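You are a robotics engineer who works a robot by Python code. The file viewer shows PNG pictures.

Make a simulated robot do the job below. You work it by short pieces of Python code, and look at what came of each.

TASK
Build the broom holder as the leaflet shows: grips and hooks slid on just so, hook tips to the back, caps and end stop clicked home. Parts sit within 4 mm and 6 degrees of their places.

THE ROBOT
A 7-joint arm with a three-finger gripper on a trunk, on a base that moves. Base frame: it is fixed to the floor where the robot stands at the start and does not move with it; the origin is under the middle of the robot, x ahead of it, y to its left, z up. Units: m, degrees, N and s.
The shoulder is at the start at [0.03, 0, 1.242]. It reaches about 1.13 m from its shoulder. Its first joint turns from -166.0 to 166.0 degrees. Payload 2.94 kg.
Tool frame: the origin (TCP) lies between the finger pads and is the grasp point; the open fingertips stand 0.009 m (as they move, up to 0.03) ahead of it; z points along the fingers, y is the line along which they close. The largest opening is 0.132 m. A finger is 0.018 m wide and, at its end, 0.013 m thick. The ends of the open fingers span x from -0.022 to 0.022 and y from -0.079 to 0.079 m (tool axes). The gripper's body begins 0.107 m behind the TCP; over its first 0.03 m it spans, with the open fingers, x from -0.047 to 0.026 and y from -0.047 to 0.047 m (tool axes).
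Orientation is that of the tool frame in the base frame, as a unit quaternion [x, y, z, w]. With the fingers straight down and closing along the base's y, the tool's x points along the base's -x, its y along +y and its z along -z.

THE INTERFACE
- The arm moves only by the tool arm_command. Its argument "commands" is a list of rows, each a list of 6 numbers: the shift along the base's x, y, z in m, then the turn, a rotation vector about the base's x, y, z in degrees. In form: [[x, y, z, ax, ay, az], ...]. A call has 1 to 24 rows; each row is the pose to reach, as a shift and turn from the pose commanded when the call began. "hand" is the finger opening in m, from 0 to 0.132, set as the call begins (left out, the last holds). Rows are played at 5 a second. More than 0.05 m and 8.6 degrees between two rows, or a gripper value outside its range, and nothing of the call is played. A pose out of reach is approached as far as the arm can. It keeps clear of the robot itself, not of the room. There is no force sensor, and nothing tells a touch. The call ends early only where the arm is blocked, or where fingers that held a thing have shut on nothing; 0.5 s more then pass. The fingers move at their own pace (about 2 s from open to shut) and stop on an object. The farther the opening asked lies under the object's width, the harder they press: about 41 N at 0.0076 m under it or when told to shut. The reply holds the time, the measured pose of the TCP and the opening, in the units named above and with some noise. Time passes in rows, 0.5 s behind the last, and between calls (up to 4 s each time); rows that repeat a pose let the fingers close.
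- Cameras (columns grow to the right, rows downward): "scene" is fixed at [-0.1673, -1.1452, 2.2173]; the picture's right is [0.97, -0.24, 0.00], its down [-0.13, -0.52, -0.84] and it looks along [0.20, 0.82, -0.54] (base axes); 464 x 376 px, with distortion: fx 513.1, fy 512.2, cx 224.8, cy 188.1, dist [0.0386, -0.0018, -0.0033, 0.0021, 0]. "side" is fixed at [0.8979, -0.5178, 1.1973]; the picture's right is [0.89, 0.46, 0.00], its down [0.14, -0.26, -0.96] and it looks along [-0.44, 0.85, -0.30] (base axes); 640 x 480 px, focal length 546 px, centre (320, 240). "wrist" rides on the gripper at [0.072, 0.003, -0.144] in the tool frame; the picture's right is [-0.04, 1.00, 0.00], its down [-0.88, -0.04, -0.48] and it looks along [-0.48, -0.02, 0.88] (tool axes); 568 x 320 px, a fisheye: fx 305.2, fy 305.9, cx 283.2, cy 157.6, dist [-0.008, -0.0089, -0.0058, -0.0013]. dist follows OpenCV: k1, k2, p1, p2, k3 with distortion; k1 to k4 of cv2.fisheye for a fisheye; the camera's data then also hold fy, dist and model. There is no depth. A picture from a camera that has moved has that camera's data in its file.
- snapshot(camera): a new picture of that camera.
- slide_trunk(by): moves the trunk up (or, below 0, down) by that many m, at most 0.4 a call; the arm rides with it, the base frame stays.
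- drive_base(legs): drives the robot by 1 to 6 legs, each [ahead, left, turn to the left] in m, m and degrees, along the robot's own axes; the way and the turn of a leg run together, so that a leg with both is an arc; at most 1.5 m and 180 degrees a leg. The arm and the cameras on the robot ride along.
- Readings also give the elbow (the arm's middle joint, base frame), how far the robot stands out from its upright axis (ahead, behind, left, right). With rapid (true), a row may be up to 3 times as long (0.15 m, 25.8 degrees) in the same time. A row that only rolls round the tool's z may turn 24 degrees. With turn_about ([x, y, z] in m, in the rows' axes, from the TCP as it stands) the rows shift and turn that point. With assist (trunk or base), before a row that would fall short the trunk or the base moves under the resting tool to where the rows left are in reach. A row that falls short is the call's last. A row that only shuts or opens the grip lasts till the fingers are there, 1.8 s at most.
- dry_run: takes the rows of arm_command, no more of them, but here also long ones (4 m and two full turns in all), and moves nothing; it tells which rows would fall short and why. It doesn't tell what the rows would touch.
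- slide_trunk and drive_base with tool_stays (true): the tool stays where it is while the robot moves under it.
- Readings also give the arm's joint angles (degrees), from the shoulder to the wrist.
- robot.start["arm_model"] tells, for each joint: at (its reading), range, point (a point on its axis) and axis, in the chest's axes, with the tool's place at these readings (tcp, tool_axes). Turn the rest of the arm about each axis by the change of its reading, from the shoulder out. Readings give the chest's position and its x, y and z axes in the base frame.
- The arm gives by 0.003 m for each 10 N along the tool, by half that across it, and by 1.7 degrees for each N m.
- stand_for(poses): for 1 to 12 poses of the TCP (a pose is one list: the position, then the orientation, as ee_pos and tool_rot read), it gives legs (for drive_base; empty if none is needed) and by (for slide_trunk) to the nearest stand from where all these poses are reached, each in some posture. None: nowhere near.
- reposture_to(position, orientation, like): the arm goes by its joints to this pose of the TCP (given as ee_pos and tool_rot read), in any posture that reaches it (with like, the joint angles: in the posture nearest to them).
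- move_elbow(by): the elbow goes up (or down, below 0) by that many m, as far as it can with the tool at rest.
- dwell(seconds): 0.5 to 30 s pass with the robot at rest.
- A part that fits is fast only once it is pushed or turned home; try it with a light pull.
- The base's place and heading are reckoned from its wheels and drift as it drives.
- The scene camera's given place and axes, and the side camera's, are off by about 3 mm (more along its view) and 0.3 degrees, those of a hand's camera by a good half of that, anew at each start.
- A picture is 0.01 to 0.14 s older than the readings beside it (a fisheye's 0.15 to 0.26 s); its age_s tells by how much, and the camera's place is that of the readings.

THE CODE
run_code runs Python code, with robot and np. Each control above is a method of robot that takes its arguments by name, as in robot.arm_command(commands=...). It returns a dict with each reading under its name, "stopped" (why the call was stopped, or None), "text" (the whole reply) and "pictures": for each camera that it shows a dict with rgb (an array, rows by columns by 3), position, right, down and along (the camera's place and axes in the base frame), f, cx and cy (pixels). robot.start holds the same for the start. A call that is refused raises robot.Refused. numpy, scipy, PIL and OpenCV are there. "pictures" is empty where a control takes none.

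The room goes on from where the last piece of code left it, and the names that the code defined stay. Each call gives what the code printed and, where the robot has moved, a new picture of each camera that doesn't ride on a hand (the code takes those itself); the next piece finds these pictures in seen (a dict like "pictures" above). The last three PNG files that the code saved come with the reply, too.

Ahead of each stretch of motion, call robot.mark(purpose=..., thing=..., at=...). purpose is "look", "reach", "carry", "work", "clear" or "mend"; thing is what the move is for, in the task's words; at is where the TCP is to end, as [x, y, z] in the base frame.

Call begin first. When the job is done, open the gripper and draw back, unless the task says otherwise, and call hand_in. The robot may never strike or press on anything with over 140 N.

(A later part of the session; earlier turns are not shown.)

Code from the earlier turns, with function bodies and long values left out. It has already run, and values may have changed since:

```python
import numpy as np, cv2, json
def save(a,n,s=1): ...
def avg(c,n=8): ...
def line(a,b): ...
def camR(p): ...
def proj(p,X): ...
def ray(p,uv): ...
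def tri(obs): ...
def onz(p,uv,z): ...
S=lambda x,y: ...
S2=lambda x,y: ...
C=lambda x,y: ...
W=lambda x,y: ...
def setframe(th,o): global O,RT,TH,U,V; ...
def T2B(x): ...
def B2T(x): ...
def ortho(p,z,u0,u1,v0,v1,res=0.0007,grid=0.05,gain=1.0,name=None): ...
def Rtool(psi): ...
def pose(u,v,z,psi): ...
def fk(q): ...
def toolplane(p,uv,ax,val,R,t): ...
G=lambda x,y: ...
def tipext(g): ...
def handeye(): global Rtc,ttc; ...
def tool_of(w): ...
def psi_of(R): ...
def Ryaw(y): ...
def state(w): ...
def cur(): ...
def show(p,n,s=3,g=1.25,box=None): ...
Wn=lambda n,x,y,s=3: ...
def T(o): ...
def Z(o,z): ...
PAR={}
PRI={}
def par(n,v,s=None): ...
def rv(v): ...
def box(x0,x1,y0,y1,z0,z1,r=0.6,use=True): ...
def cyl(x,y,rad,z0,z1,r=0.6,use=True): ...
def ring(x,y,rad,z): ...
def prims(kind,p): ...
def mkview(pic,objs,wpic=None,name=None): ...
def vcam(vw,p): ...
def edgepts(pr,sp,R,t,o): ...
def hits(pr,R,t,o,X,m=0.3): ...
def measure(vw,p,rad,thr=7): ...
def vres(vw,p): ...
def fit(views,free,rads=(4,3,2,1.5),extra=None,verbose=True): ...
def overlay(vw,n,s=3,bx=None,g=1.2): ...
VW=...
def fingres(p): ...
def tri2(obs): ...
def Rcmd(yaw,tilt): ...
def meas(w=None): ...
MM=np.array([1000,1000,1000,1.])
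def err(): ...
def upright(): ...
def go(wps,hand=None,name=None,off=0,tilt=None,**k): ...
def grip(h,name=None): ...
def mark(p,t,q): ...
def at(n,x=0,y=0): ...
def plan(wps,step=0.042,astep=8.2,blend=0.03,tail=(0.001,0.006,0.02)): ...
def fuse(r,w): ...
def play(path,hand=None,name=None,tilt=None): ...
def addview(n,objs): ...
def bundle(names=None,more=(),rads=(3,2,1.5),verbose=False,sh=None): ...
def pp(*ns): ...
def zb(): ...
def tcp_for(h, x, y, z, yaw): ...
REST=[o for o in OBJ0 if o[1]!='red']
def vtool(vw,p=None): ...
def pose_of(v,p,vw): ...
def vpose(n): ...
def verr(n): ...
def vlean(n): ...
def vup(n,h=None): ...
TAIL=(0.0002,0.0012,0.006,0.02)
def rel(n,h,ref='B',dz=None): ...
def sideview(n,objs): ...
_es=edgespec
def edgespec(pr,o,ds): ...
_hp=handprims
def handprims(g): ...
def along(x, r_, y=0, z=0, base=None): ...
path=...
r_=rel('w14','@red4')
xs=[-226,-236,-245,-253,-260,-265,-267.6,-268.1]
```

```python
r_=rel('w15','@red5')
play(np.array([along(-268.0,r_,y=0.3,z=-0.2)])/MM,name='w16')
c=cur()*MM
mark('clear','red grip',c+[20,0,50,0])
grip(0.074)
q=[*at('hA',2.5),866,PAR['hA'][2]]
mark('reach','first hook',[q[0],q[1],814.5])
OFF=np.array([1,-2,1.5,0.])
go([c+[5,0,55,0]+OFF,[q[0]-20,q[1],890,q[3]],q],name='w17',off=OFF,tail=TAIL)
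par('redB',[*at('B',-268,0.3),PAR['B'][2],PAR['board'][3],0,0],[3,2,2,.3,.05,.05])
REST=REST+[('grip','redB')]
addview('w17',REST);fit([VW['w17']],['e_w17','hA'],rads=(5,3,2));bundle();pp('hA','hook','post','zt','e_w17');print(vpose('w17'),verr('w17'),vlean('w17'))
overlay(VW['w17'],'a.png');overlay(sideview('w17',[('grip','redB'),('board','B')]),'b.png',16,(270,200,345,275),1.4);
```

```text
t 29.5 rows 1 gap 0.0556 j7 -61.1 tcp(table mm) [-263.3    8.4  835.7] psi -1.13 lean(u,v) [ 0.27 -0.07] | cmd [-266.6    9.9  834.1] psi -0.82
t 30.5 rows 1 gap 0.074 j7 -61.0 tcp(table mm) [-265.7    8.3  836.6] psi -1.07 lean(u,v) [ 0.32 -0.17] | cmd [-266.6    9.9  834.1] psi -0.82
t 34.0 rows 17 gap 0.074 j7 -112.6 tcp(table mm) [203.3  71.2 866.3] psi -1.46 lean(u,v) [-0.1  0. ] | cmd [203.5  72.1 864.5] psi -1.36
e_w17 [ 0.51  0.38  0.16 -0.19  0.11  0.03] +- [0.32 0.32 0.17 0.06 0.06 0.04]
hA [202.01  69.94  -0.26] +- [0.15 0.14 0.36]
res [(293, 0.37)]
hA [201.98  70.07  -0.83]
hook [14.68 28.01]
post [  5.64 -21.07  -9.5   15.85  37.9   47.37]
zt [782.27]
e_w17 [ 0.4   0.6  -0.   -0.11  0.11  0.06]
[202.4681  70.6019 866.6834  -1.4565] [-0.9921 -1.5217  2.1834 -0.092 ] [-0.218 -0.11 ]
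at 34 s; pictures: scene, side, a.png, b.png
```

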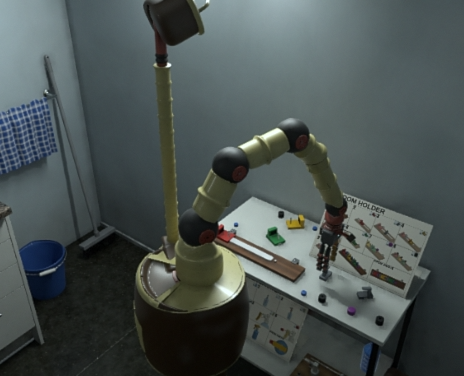

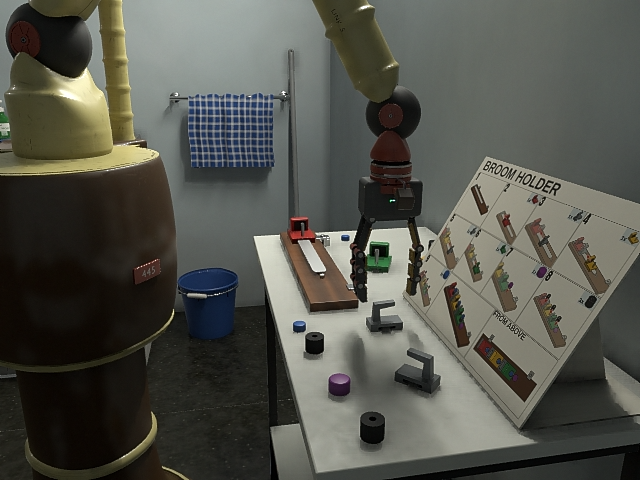

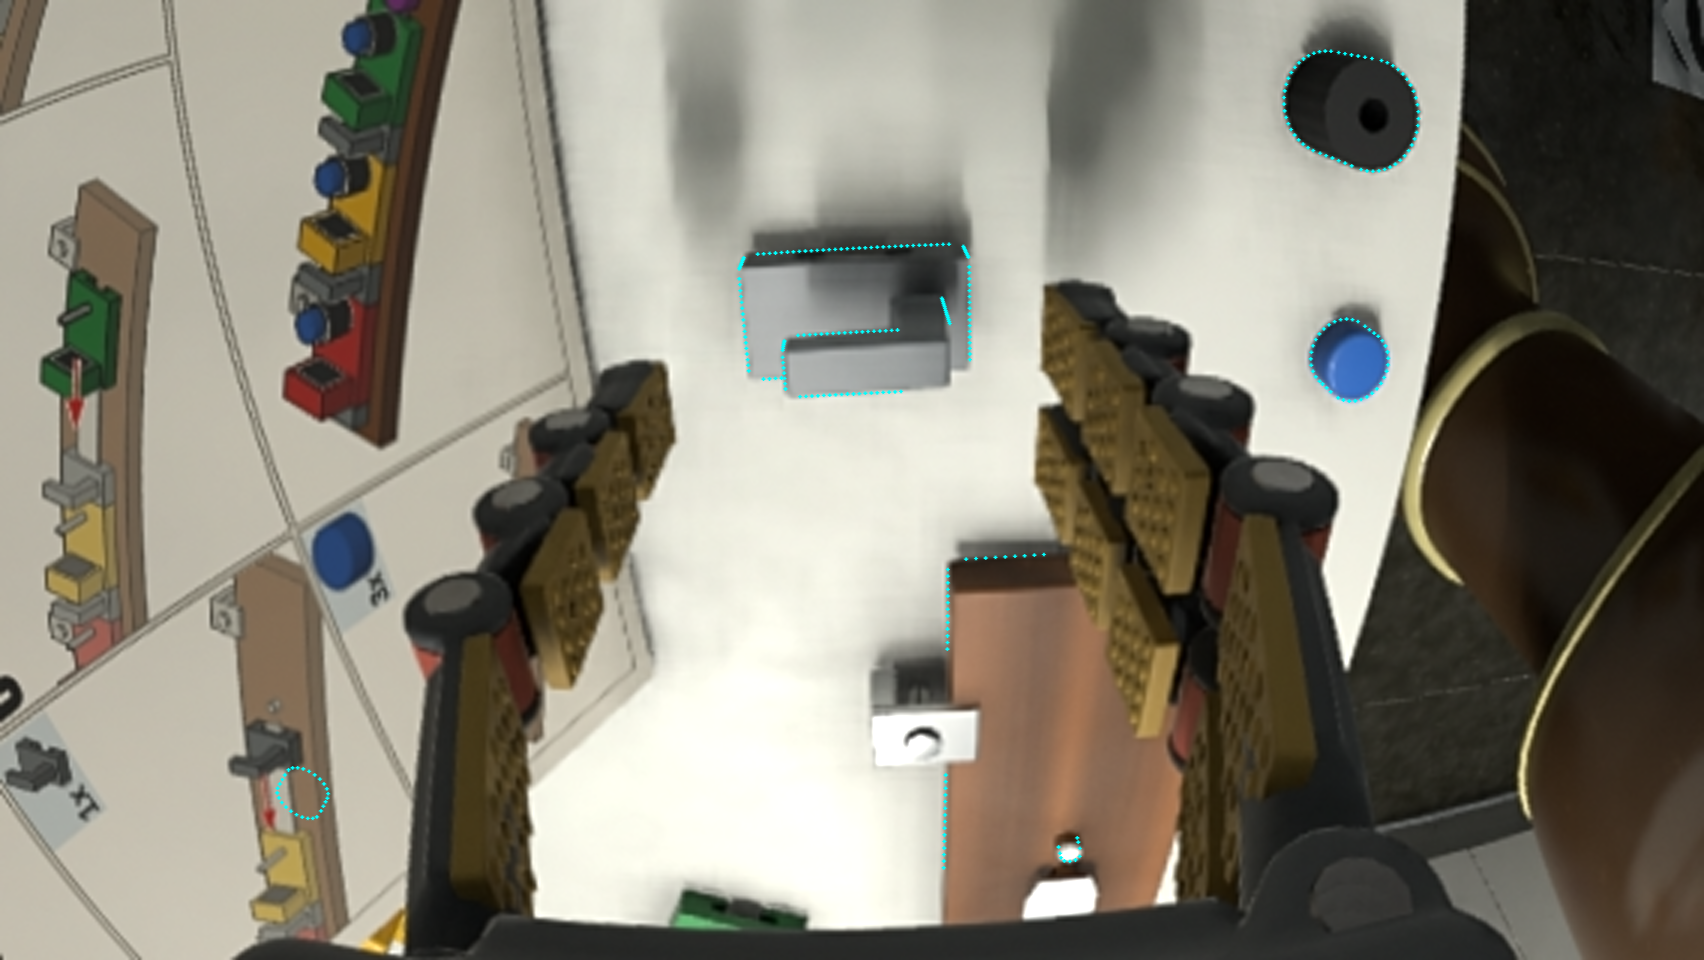

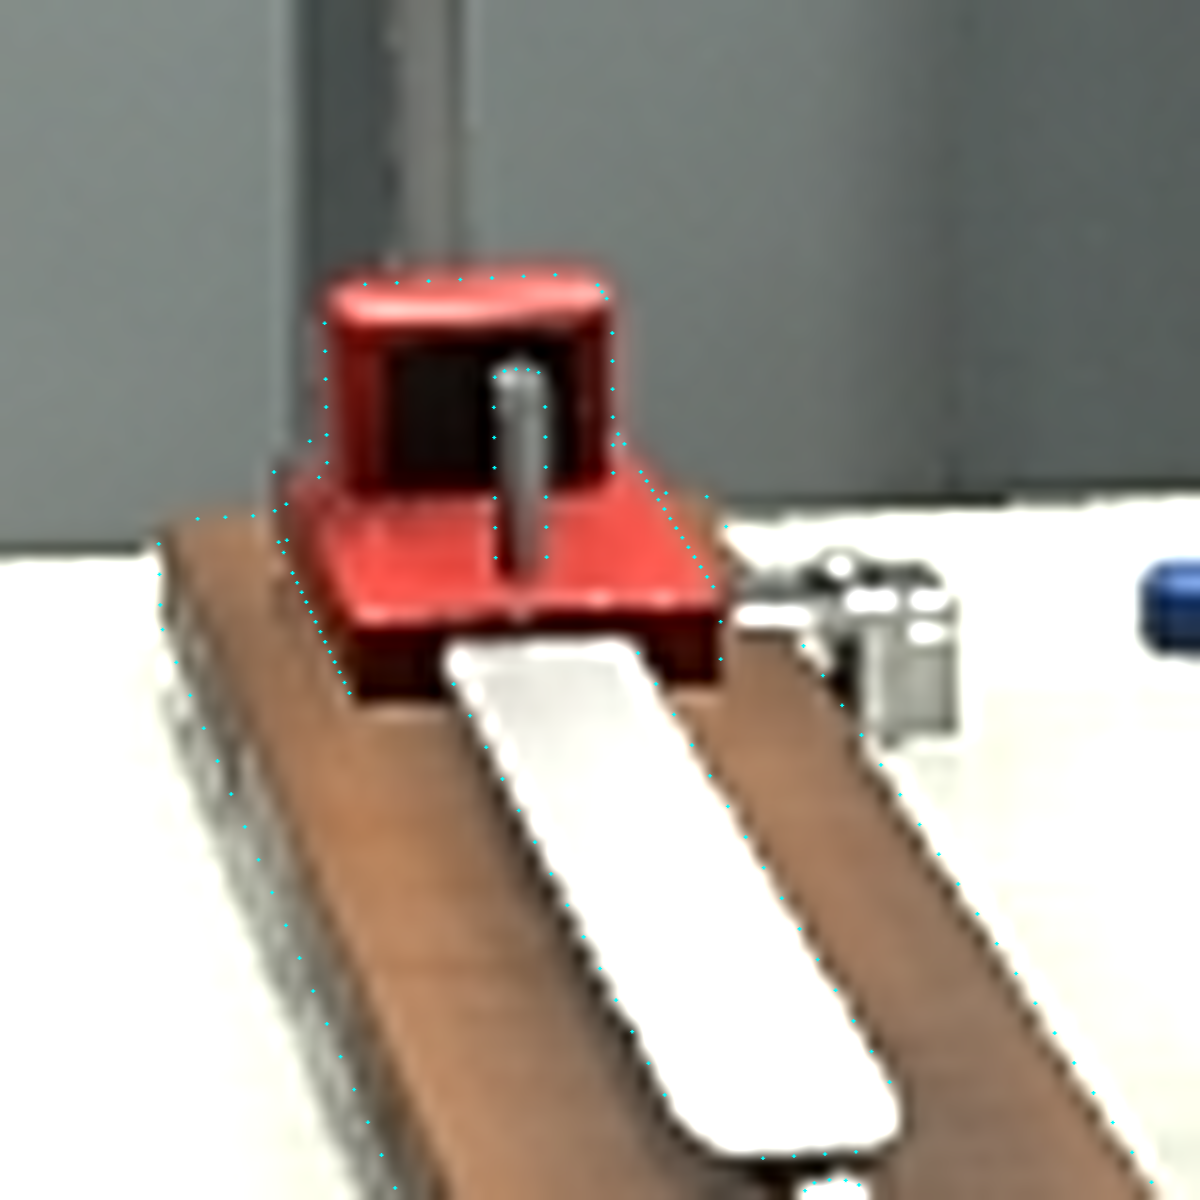

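```python
_pr=prims
def prims(kind,p):
    if kind=='leaf': return [box(-215,215,0,4,0,303,0,False)]
    return _pr(kind,p)
par('leaf',[292,143,-0.6,0,-28,0],0.001)
REST=REST+[('leaf','leaf')]; VW['w17']['objs']=REST
fit([VW['w17']],['e_w17','hA'],rads=(2,1.5))
zt=PAR['zt'][0]
q=[*at('hA',2.5),zt+2.5+29.6,PAR['hA'][2]];print(q,verr('w17'))
go([q],name='w18',off=verr('w17')+[0.5,0,-0.3,0],tail=TAIL[1:],step=0.03)
addview('w18',REST);fit([VW['w18']],['e_w18']);print(vpose('w18'),verr('w18'),vlean('w18'))
d=vpose('w18')-q; print(d)
if abs(d[0])<1.8 and abs(d[1])<2 and -2<d[2]<2.5:
    grip(0.051,'w19')
    REST=[o for o in REST if o[1]!='hA']
    par('@hA',[-2.5,0,0,-32.1,0,0],[5,5,5,3,.3,.3])
    addview('w19',[('hook','@hA')]+REST);fit([VW['w19']],['e_w19','@hA']);print(vpose('w19'),verr('w19'),vlean('w19'),rel('w19','@hA',dz=0))
    overlay(VW['w19'],'a.png')
```

```text
e_w17 [ 0.47  0.66  0.01 -0.11  0.1   0.04] +- [0.35 0.33 0.19 0.06 0.07 0.05]
hA [201.95  70.03  -0.58] +- [0.15 0.13 0.35]
res [(279, 0.24)]
[np.float64(204.447729190614), np.float64(70.0037796832263), np.float64(814.3744376134404), np.float64(-0.5770785661804424)] [-1.0479 -1.5654  2.1973 -0.0783]
t 35.3 rows 4 gap 0.074 j7 -112.9 tcp(table mm) [206.6  70.3 813.5] psi -0.39 lean(u,v) [ 0.21 -0.2 ] | cmd [205.   71.6 812.5] psi -0.50
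e_w18 [ 0.63  1.54  0.32 -0.08  0.05  0.08] +- [0.19 0.18 0.16 0.06 0.06 0.03]
res [(301, 0.34)]
[204.8609  69.6477 814.0277  -0.4433] [-0.1347 -1.9215  1.5506  0.0555] [ 0.1283 -0.2798]
[ 0.4132 -0.3561 -0.3467  0.1338]
t 37.0 rows 1 gap 0.0561 j7 -113.8 tcp(table mm) [206.1  70.1 814.4] psi -0.40 lean(u,v) [-0.09  0.03] | cmd [205.   71.6 812.5] psi -0.50
e_w19 [ 0.32  0.48  0.95 -0.07 -0.    0.1 ] +- [0.3  0.32 0.22 0.07 0.08 0.06]
@hA [ -3.51   0.08   2.9  -32.02  -0.14   0.08] +- [0.23 0.14 0.39 0.37 0.22 0.23]
res [(243, 0.26)]
[205.0692  69.8618 813.8674  -0.4857] [ 0.0736 -1.7074  1.3903  0.0131] [-0.1581 -0.017 ] [198.84  67.58  -0.41   3.13  -0.16   0.23]
at 37 s; pictures: scene, side, a.png
```

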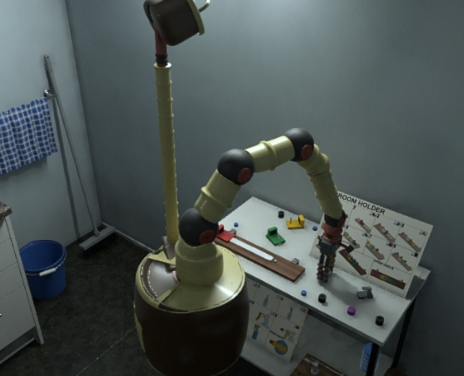

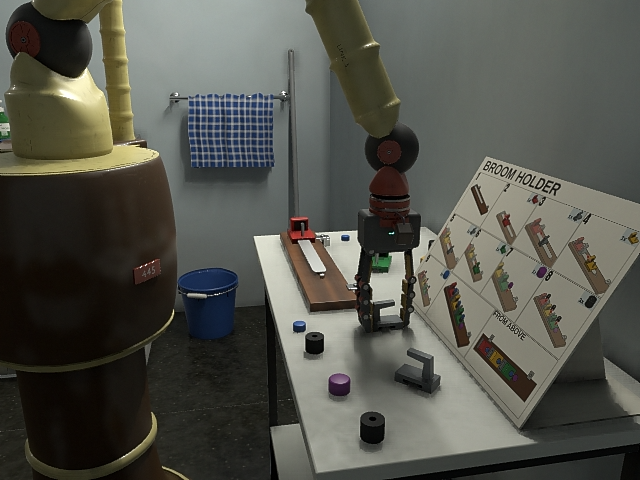

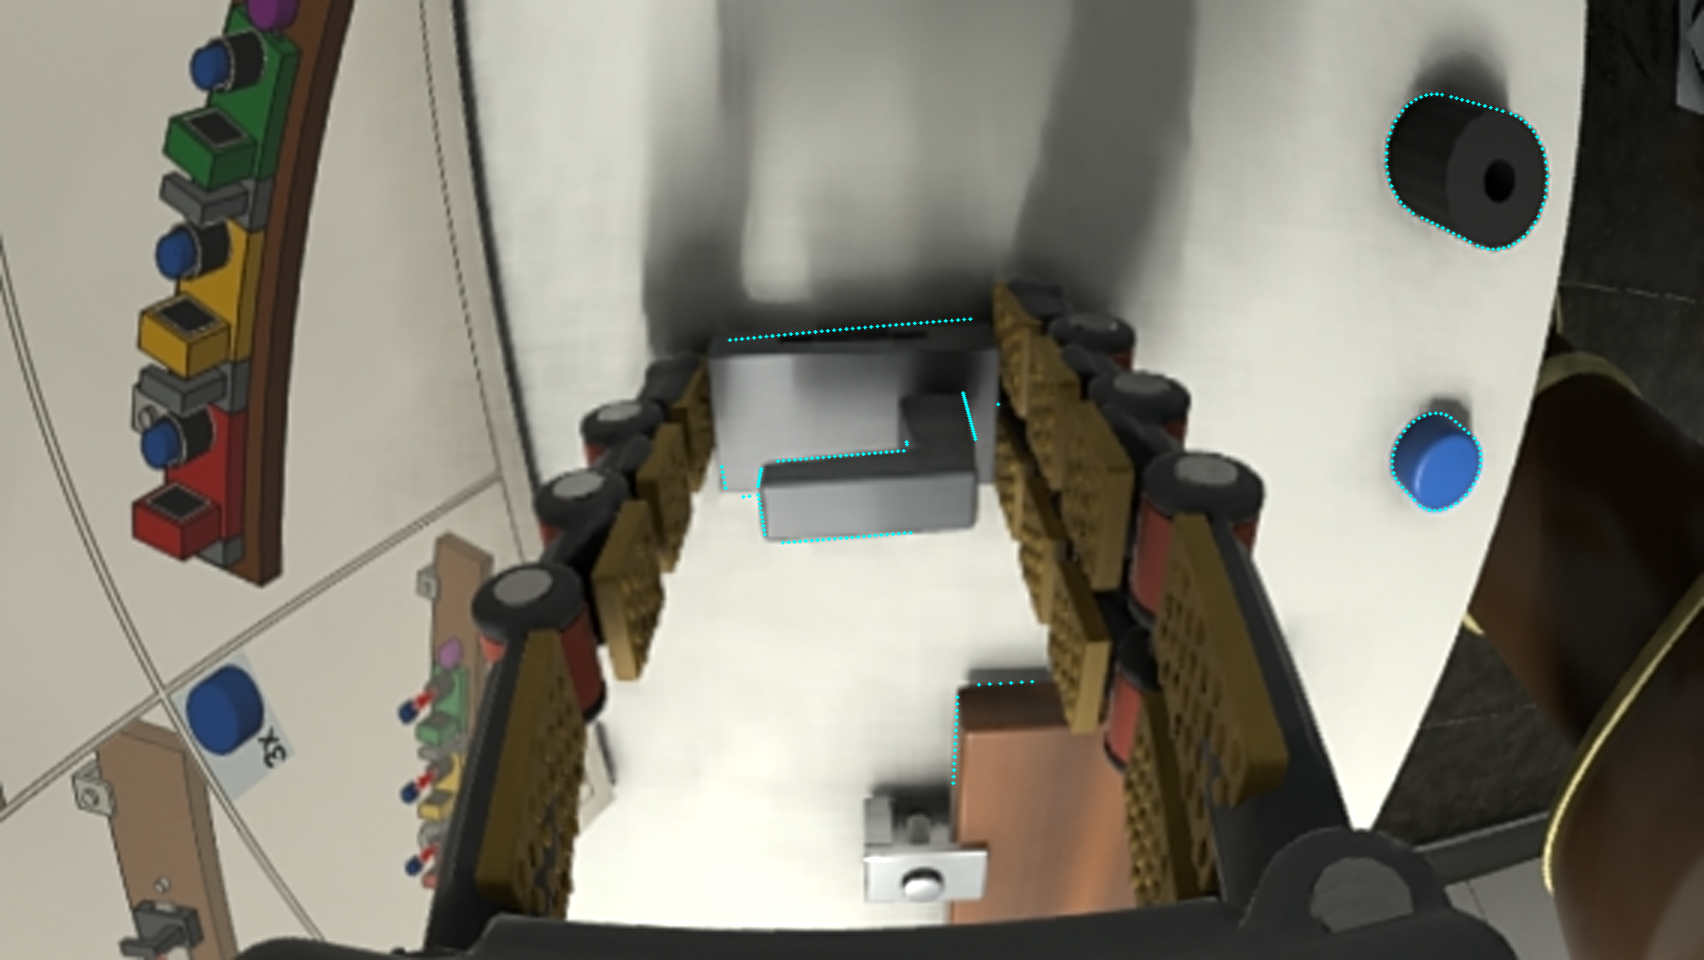

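```python
_h=hits
def hits(pr,R,t,o,X,m=0.3):
    d=X-o; return _h(pr,R,t,o,X-0.7*d/np.linalg.norm(d,axis=1)[:,None],m)
_es2=edgespec
def edgespec(pr,o,ds):
    sp=_es2(pr,o,ds);h=pr['h'];I=np.eye(3)
    if pr.get('nobottom') and len(sp): sp=sp[sp[:,8]>=0]
    if pr.get('top') and o[2]>h[2]:
        L=[]
        if pr['k']=='b':
            for a,b in((0,1),(1,0)):
                for sb in(-1,1):
                    if sb*o[b]>h[b]:
                        e=sb*I[b]+I[2]; n=int(min(40,max(1,2*h[a]/ds)))
                        L+=[[*(e+I[a]*s*.92),*(2*I[a]),*e] for s in (np.arange(n)+.5)/n*2-1]
        else:
            n=int(max(10,2*np.pi*h[0]/ds))
            for a in np.arange(n)/n*2*np.pi:
                d=np.array([np.cos(a),np.sin(a),0])
                if o@d>h[0]: L.append([*(d+I[2]),-2*d[1],2*d[0],0,*(d+I[2])])
        sp=np.concatenate([sp,np.array(L).reshape(-1,9)])
    return sp
def edgepts(pr,sp,R,t,o):
    X=(pr['c']+sp[:,:3]*(pr['h']-pr['r']))@R.T+t; n=np.cross(sp[:,3:6]@R.T,X-o); n/=np.linalg.norm(n,axis=1)[:,None]+1e-12
    m=sp[:,6:]@R.T; cr=(np.linalg.norm(sp[:,3:6],axis=1)>1.5)[:,None]
    n=np.where(cr,n,n*np.sign(np.sum(n*m,1)+1e-9)[:,None]); return X+pr['r']*np.where(cr,m*.7071,n),n
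_pr2=prims
def prims(kind,p):
    L=_pr2(kind,p)
    if kind=='hook':
        L[0]['top']=1;L[2]['top']=1;L[2]['nobottom']=1
    if kind=='grip': L[0]['top']=1
    if kind=='roll': L[0]['top']=1
    return L
par('@hA',[-2.9,0.2,0,-31.7,0,0],[5,5,1,1,.3,.3])
fit([VW['w19']],['e_w19','@hA'],rads=(2,1.5),verbose=False);bundle(rads=(2,1.5,1.5));pp('@hA','hook','post','grip','roll','zt','he');print(rel('w19','@hA',dz=0))
overlay(VW['w19'],'a.png',6,(170,60,400,220),1.5);
```

```text
@hA [ -3.34   0.32   0.8  -31.49   0.14  -0.12]
hook [14.82 28.09]
post [  5.6  -21.06  -9.54  15.96  41.    47.15]
grip [37.82 27.93 13.72]
roll [14.45 23.92  4.29]
zt [782.02]
he [-0.54 -0.47 -0.   -0.09  0.   -0.04]
[199.22  67.99   0.25   1.07   0.17   0.  ]
at 37 s; pictures: a.png
```

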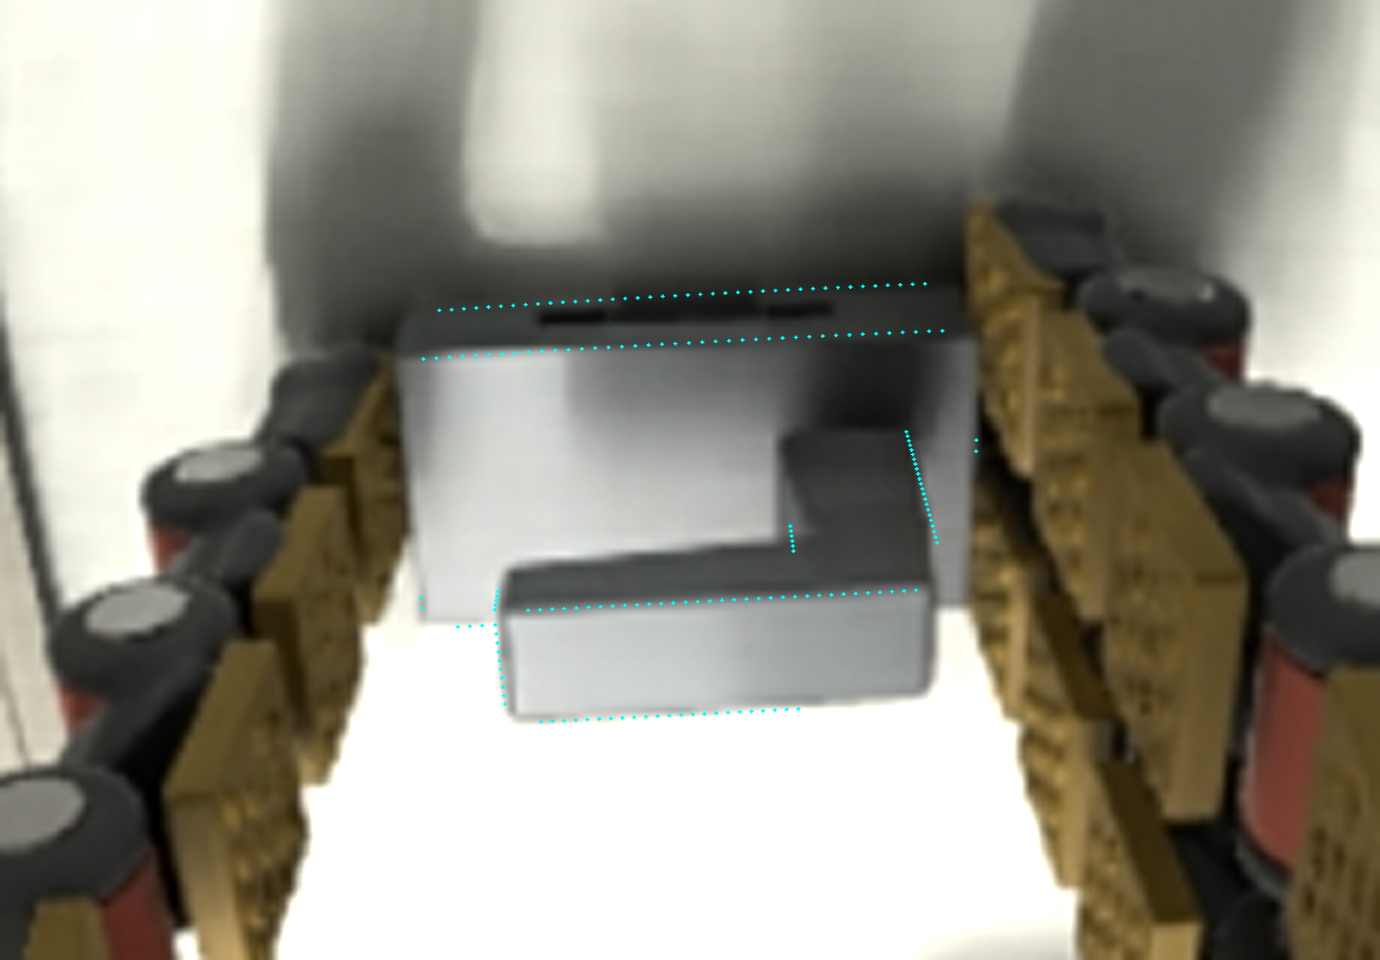

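```python
PRI['@hA'][1][2]=0.15; PAR['@hA'][2]=0.1
q=tcp_for('@hA',*at('B',7+14.8),zb()+5,PAR['B'][2]);print(q)
mark('carry','first hook',q)
c=cur()*MM
go([c+OFF+[0,0,46,0],[q[0]+5,q[1],860,q[3]],q],name='w20',off=OFF,tail=TAIL,step=0.036,blend=0.02)
par('@hA2',PAR['@hA'],[3,3,.3,.3,.3,.3])
addview('w20',[('hook','@hA2')]+REST);fit([VW['w20']],['e_w20','@hA2'],rads=(3,2,1.5));print(vpose('w20'),verr('w20'),vlean('w20'),rel('w20','@hA2'))
overlay(VW['w20'],'a.png');overlay(sideview('w20',[('hook','@hA2'),('board','B')]),'b.png',12,(280,220,380,320),1.4);
```

```text
[ 27.1666   4.293  836.1926  -0.812 ]
t 39.4 rows 11 gap 0.0561 j7 -96.2 tcp(table mm) [ 27.    4.9 836.6] psi -0.98 lean(u,v) [-0.2  -0.22] | cmd [ 26.2   6.3 834.7] psi -0.81
e_w20 [-0.03 -0.75  0.2   0.07 -0.02 -0.04] +- [0.13 0.24 0.14 0.06 0.03 0.02]
@hA2 [ -3.32   0.29   0.1  -31.55   0.34   0.  ] +- [0.13 0.13 0.19 0.23 0.2  0.15]
res [(696, 0.25)]
[ 27.7374   4.9608 835.947   -0.9482] [ 1.5708 -1.3322  1.2544 -0.1362] [-0.1278 -0.1886] [22.31  0.54  4.7  -0.14  0.15  0.13]
at 39 s; pictures: scene, side, a.png, b.png
```

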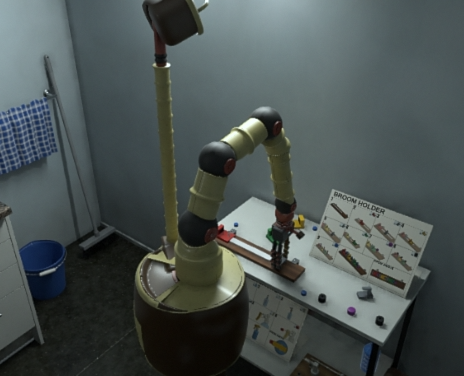

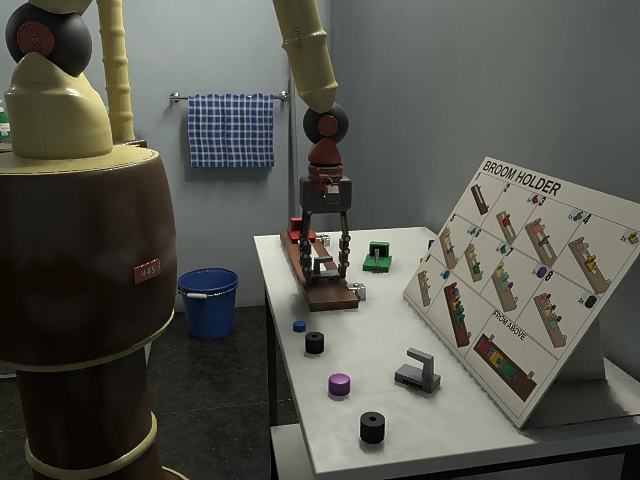

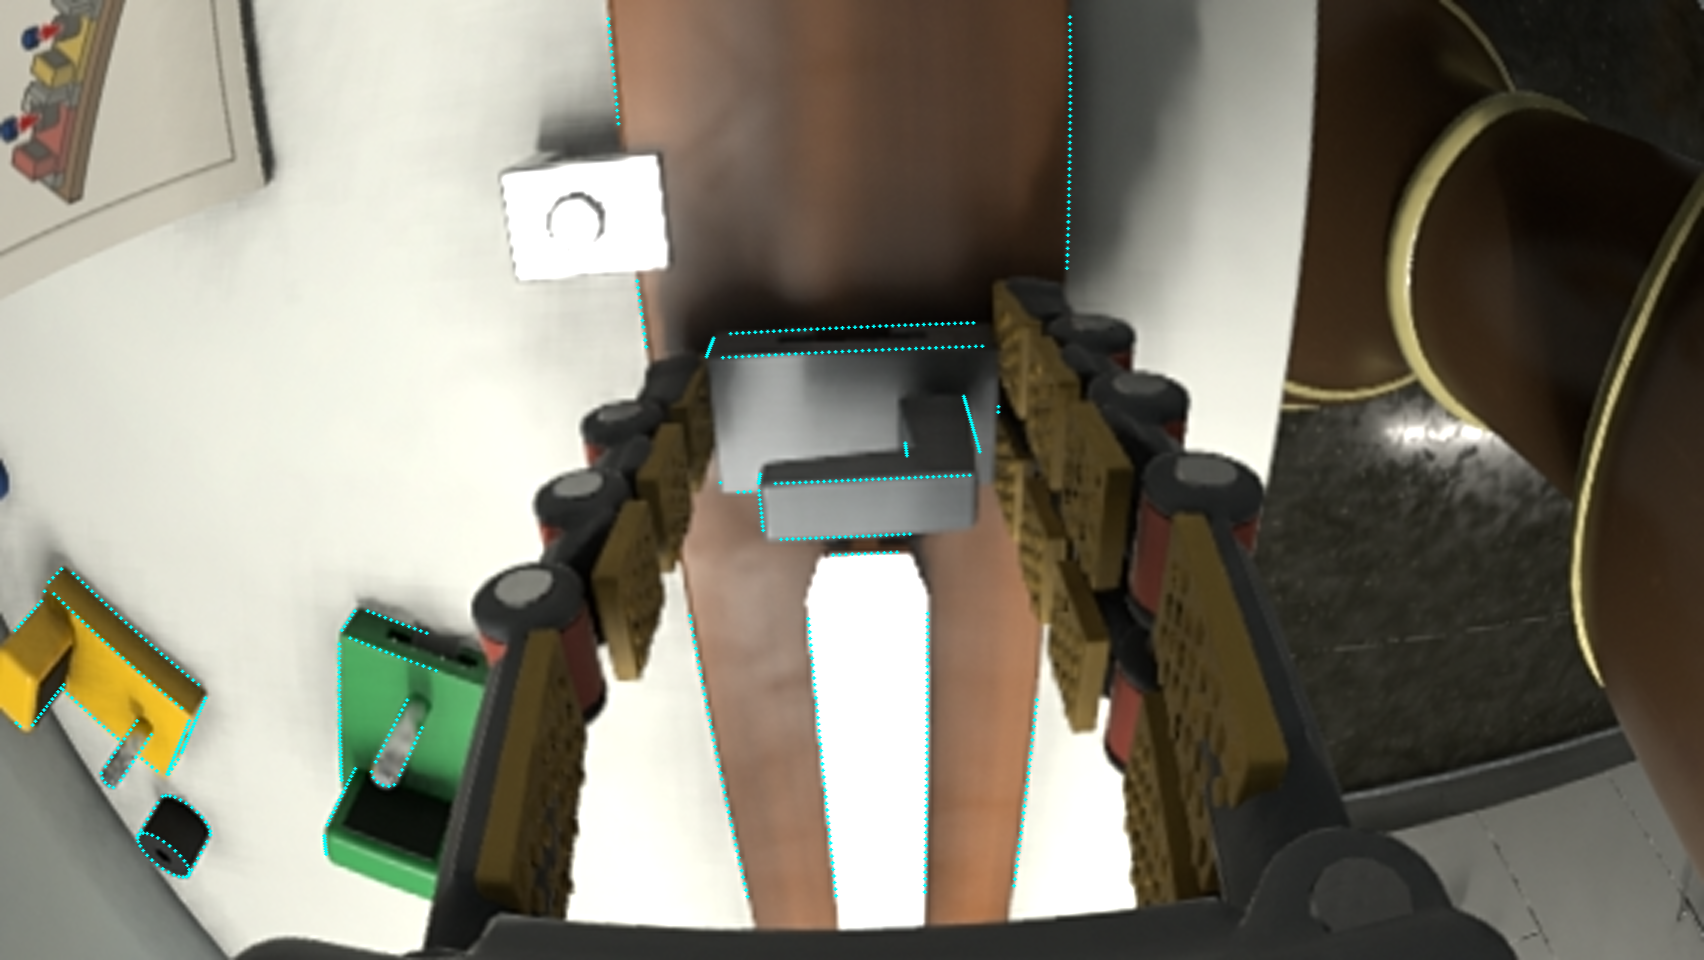

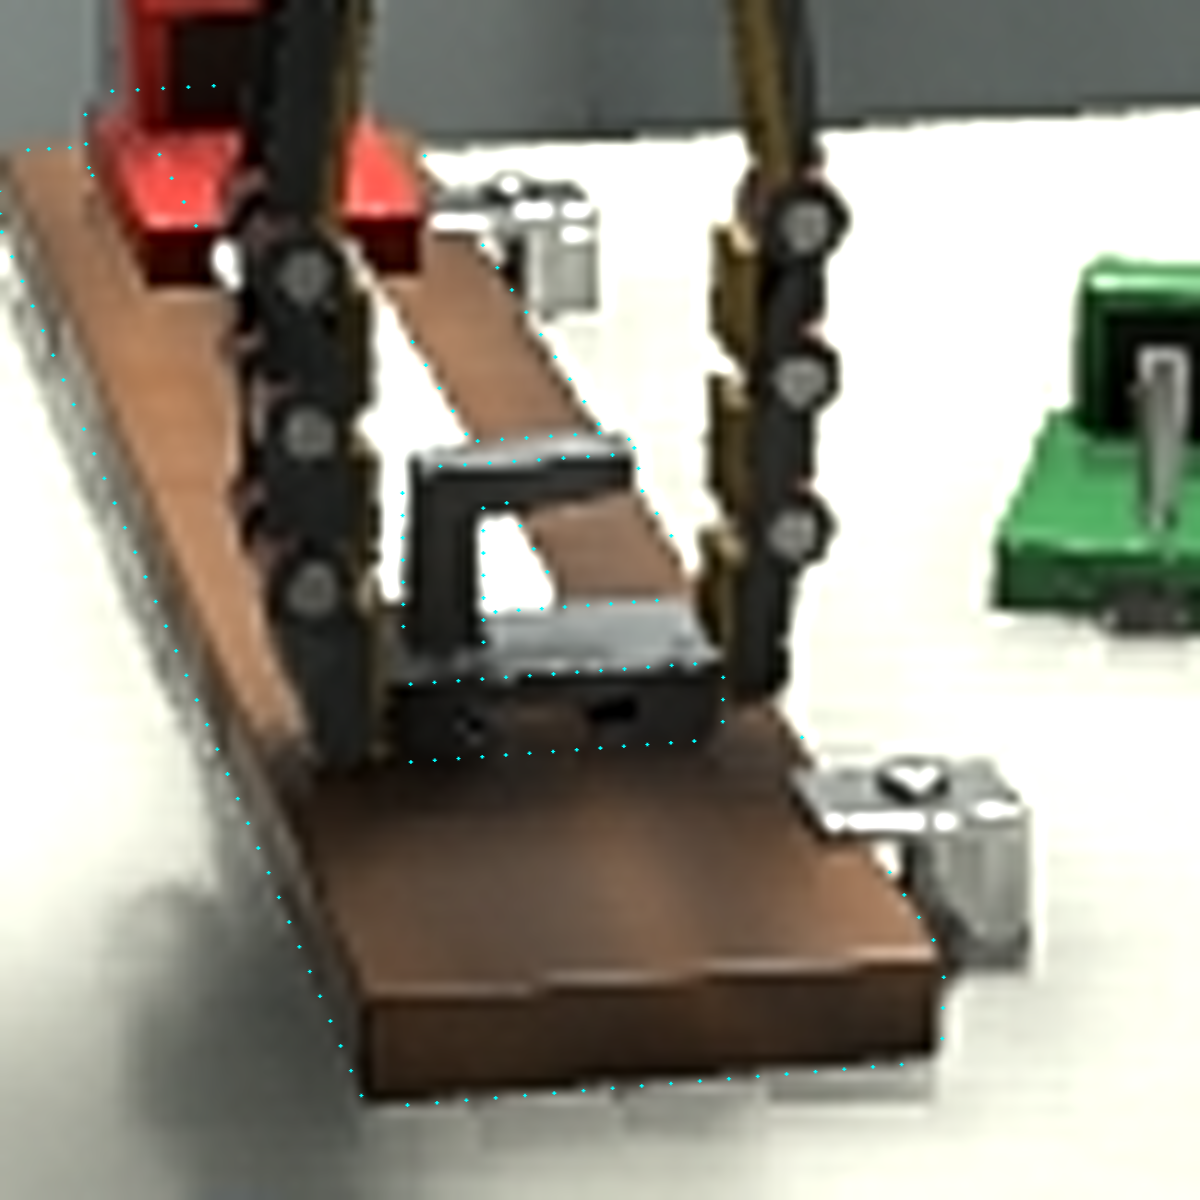

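```python
def slide_path(r_,half,xend,yend=0,zin=-0.1):
    x0=-16.2+half
    P_=[along(x0+17,r_,z=2.2),along(x0+11,r_,z=0.2),along(x0+5,r_,z=zin),along(x0,r_,z=zin),along(x0-5,r_,z=zin),along(x0-11,r_,z=zin),along(x0-20,r_,z=0)]
    tl=[12,5,1.2,0.2]; L=(x0-20-xend)-sum(tl); n=int(np.ceil(L/26+0.4)); w=np.ones(n); w[0]=0.6 if n>1 else 1
    xs=x0-20-np.cumsum(np.r_[w/w.sum()*L,tl])
    return np.array(P_+[along(x,r_,z=0.15,y=yend*(x0-20-x)/(x0-20-xend)) for x in xs])
r_=rel('w20','@hA2')
mark('work','first hook',along(-215,r_))
play(slide_path(r_,14.8,-200,-0.8)/MM,name='w21')
par('@hA3',PAR['@hA2'],[3,3,.3,.3,.3,1])
addview('w21',[('hook','@hA3')]+REST);fit([VW['w21']],['e_w21','@hA3','redB'],rads=(4,3,2,1.5));bundle(rads=(2,1.5));print(vpose('w21'),verr('w21'),vlean('w21'),rel('w21','@hA3'),rel('w21','redB'));pp('rail','board','grip')
overlay(VW['w21'],'a.png');
```

```text
t 43.2 rows 18 gap 0.0561 j7 -69.2 tcp(table mm) [-195.5    6.6  831.8] psi -0.96 lean(u,v) [-0.01 -0.07] | cmd [-196.1    7.7  830.1] psi -0.67
e_w21 [-0.15 -0.68  0.05  0.01  0.06 -0.06] +- [0.16 0.21 0.1  0.05 0.05 0.03]
@hA3 [ -3.07   0.4    0.24 -31.43   0.5   -0.14] +- [0.16 0.14 0.22 0.25 0.22 0.19]
redB [-265.8     8.89   -0.6    18.16   -0.01    0.03] +- [0.16 0.06 0.09 0.17 0.05 0.05]
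res [(780, 0.29)]
[-194.9905    6.5558  831.4802   -0.8844] [ 1.1524 -1.1599  1.3376 -0.2123] [ 0.0082 -0.0993] [-200.     -0.58    0.19    0.09    0.29   -0.28] [-267.85    0.64    0.38    0.12   -0.01    0.02]
rail [-306.73  -16.33   14.05    9.13]
board [-334.86  117.76   44.54   17.75]
grip [37.82 27.93 13.72]
at 43 s; pictures: scene, side, a.png
```

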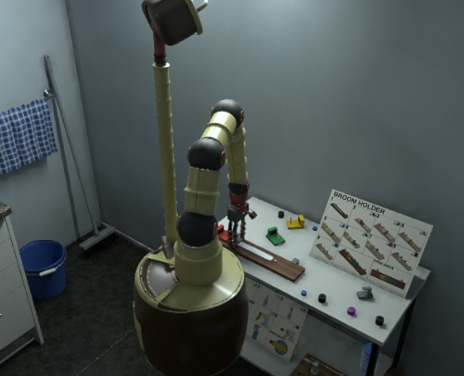

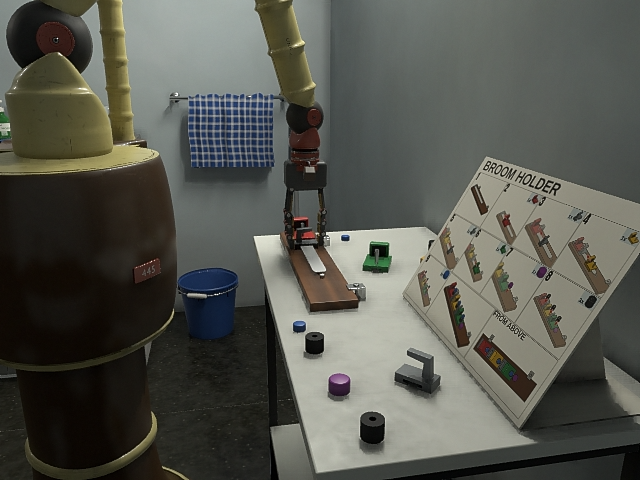

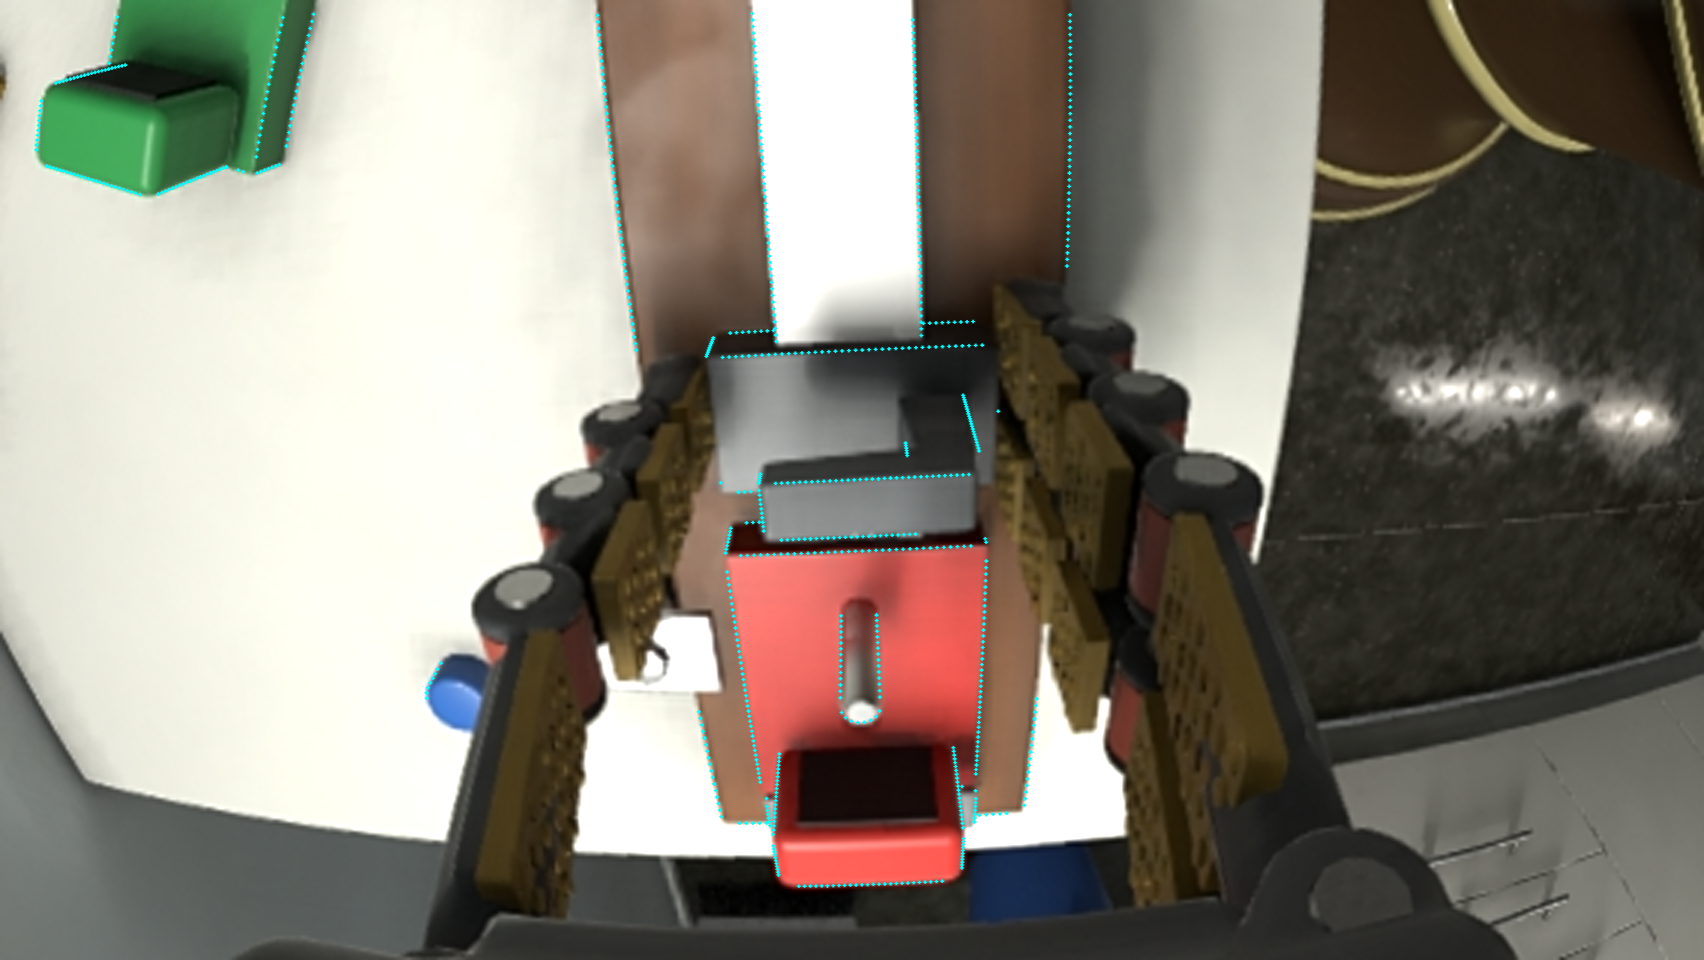

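```python
print('wall foot',[Z(Wn('w1',*p),0.0) for p in[(700,650),(815,572)]],[Z(Wn('w0',*p),0.0) for p in[(775,660),(985,520)]],[Z(Wn('w3',*p),0.0) for p in[(1260,133),(1690,108)]])
r_=rel('w21','@hA3')
play(np.array([along(x,r_,y=-0.5,z=0.1) for x in(-205,-211,-214.2,-215.2)])/MM,name='w22')
par('@hA4',PAR['@hA3'],[3,3,.3,.3,.3,1])
addview('w22',[('hook','@hA4')]+REST);fit([VW['w22']],['e_w22','@hA4'],rads=(4,3,2,1.5),verbose=False);r_=rel('w22','@hA4');print(r_,verr('w22'))
overlay(VW['w22'],'b.png')
c=cur()*MM
mark('clear','first hook',c+[0,0,65,0])
grip(0.074)
par('hAB',[*at('B',r_[0],r_[1]),PAR['B'][2],PAR['board'][3],0,0],[3,2,2,.3,.05,.05]); REST=REST+[('hook','hAB')]
q=[*at('yel',0),866,PAR['yel'][2]]
mark('reach','yellow grip',[q[0],q[1],814])
go([c+[0,0,72,0]+OFF,[q[0],q[1],895,q[3]],q],name='w23',off=OFF,tail=TAIL,blend=0.02)
addview('w23',REST);fit([VW['w23']],['e_w23','yel'],rads=(5,3,2));print(vpose('w23'),verr('w23'),vlean('w23'))
overlay(VW['w23'],'a.png');
```

```text
wall foot [array([1171.5,  343.4,    0. ]), array([918.3, 353.2,   0. ])] [array([1170.3,  341.1,    0. ]), array([742.1, 355. ,   0. ])] [array([-708.8,  377.7,    0. ]), array([-1540. ,   382.6,     0. ])]
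t 44.2 rows 4 gap 0.0561 j7 -67.5 tcp(table mm) [-208.7    5.8  832. ] psi -1.00 lean(u,v) [ 0.06 -0.27] | cmd [-211.3    8.   830.1] psi -0.76
[-211.92   -0.27    0.27    0.2     0.44   -0.53] [ 4.175  -1.2257  1.4399 -0.1133]
t 45.1 rows 1 gap 0.074 j7 -67.6 tcp(table mm) [-210.9    6.9  830.9] psi -0.89 lean(u,v) [-0.07 -0.1 ] | cmd [-211.3    8.   830.1] psi -0.76
t 50.4 rows 23 gap 0.074 j7 51.3 tcp(table mm) [-73.4 294.2 864. ] psi -137.56 lean(u,v) [ 0.21 -0.26] | cmd [-74.4 295.  864.5] psi -137.58
e_w23 [ 0.5   0.51 -0.93  0.02  0.06  0.07] +- [0.17 0.19 0.11 0.05 0.03 0.02]
yel [ -73.44  293.03 -137.63] +- [0.07 0.07 0.09]
res [(518, 0.2)]
[ -73.8393  294.6667  864.9964 -137.5894] [ 0.5268 -0.3697  0.4964 -0.0049] [ 0.1406 -0.2054]
at 50 s; pictures: scene, side, b.png, a.png
```

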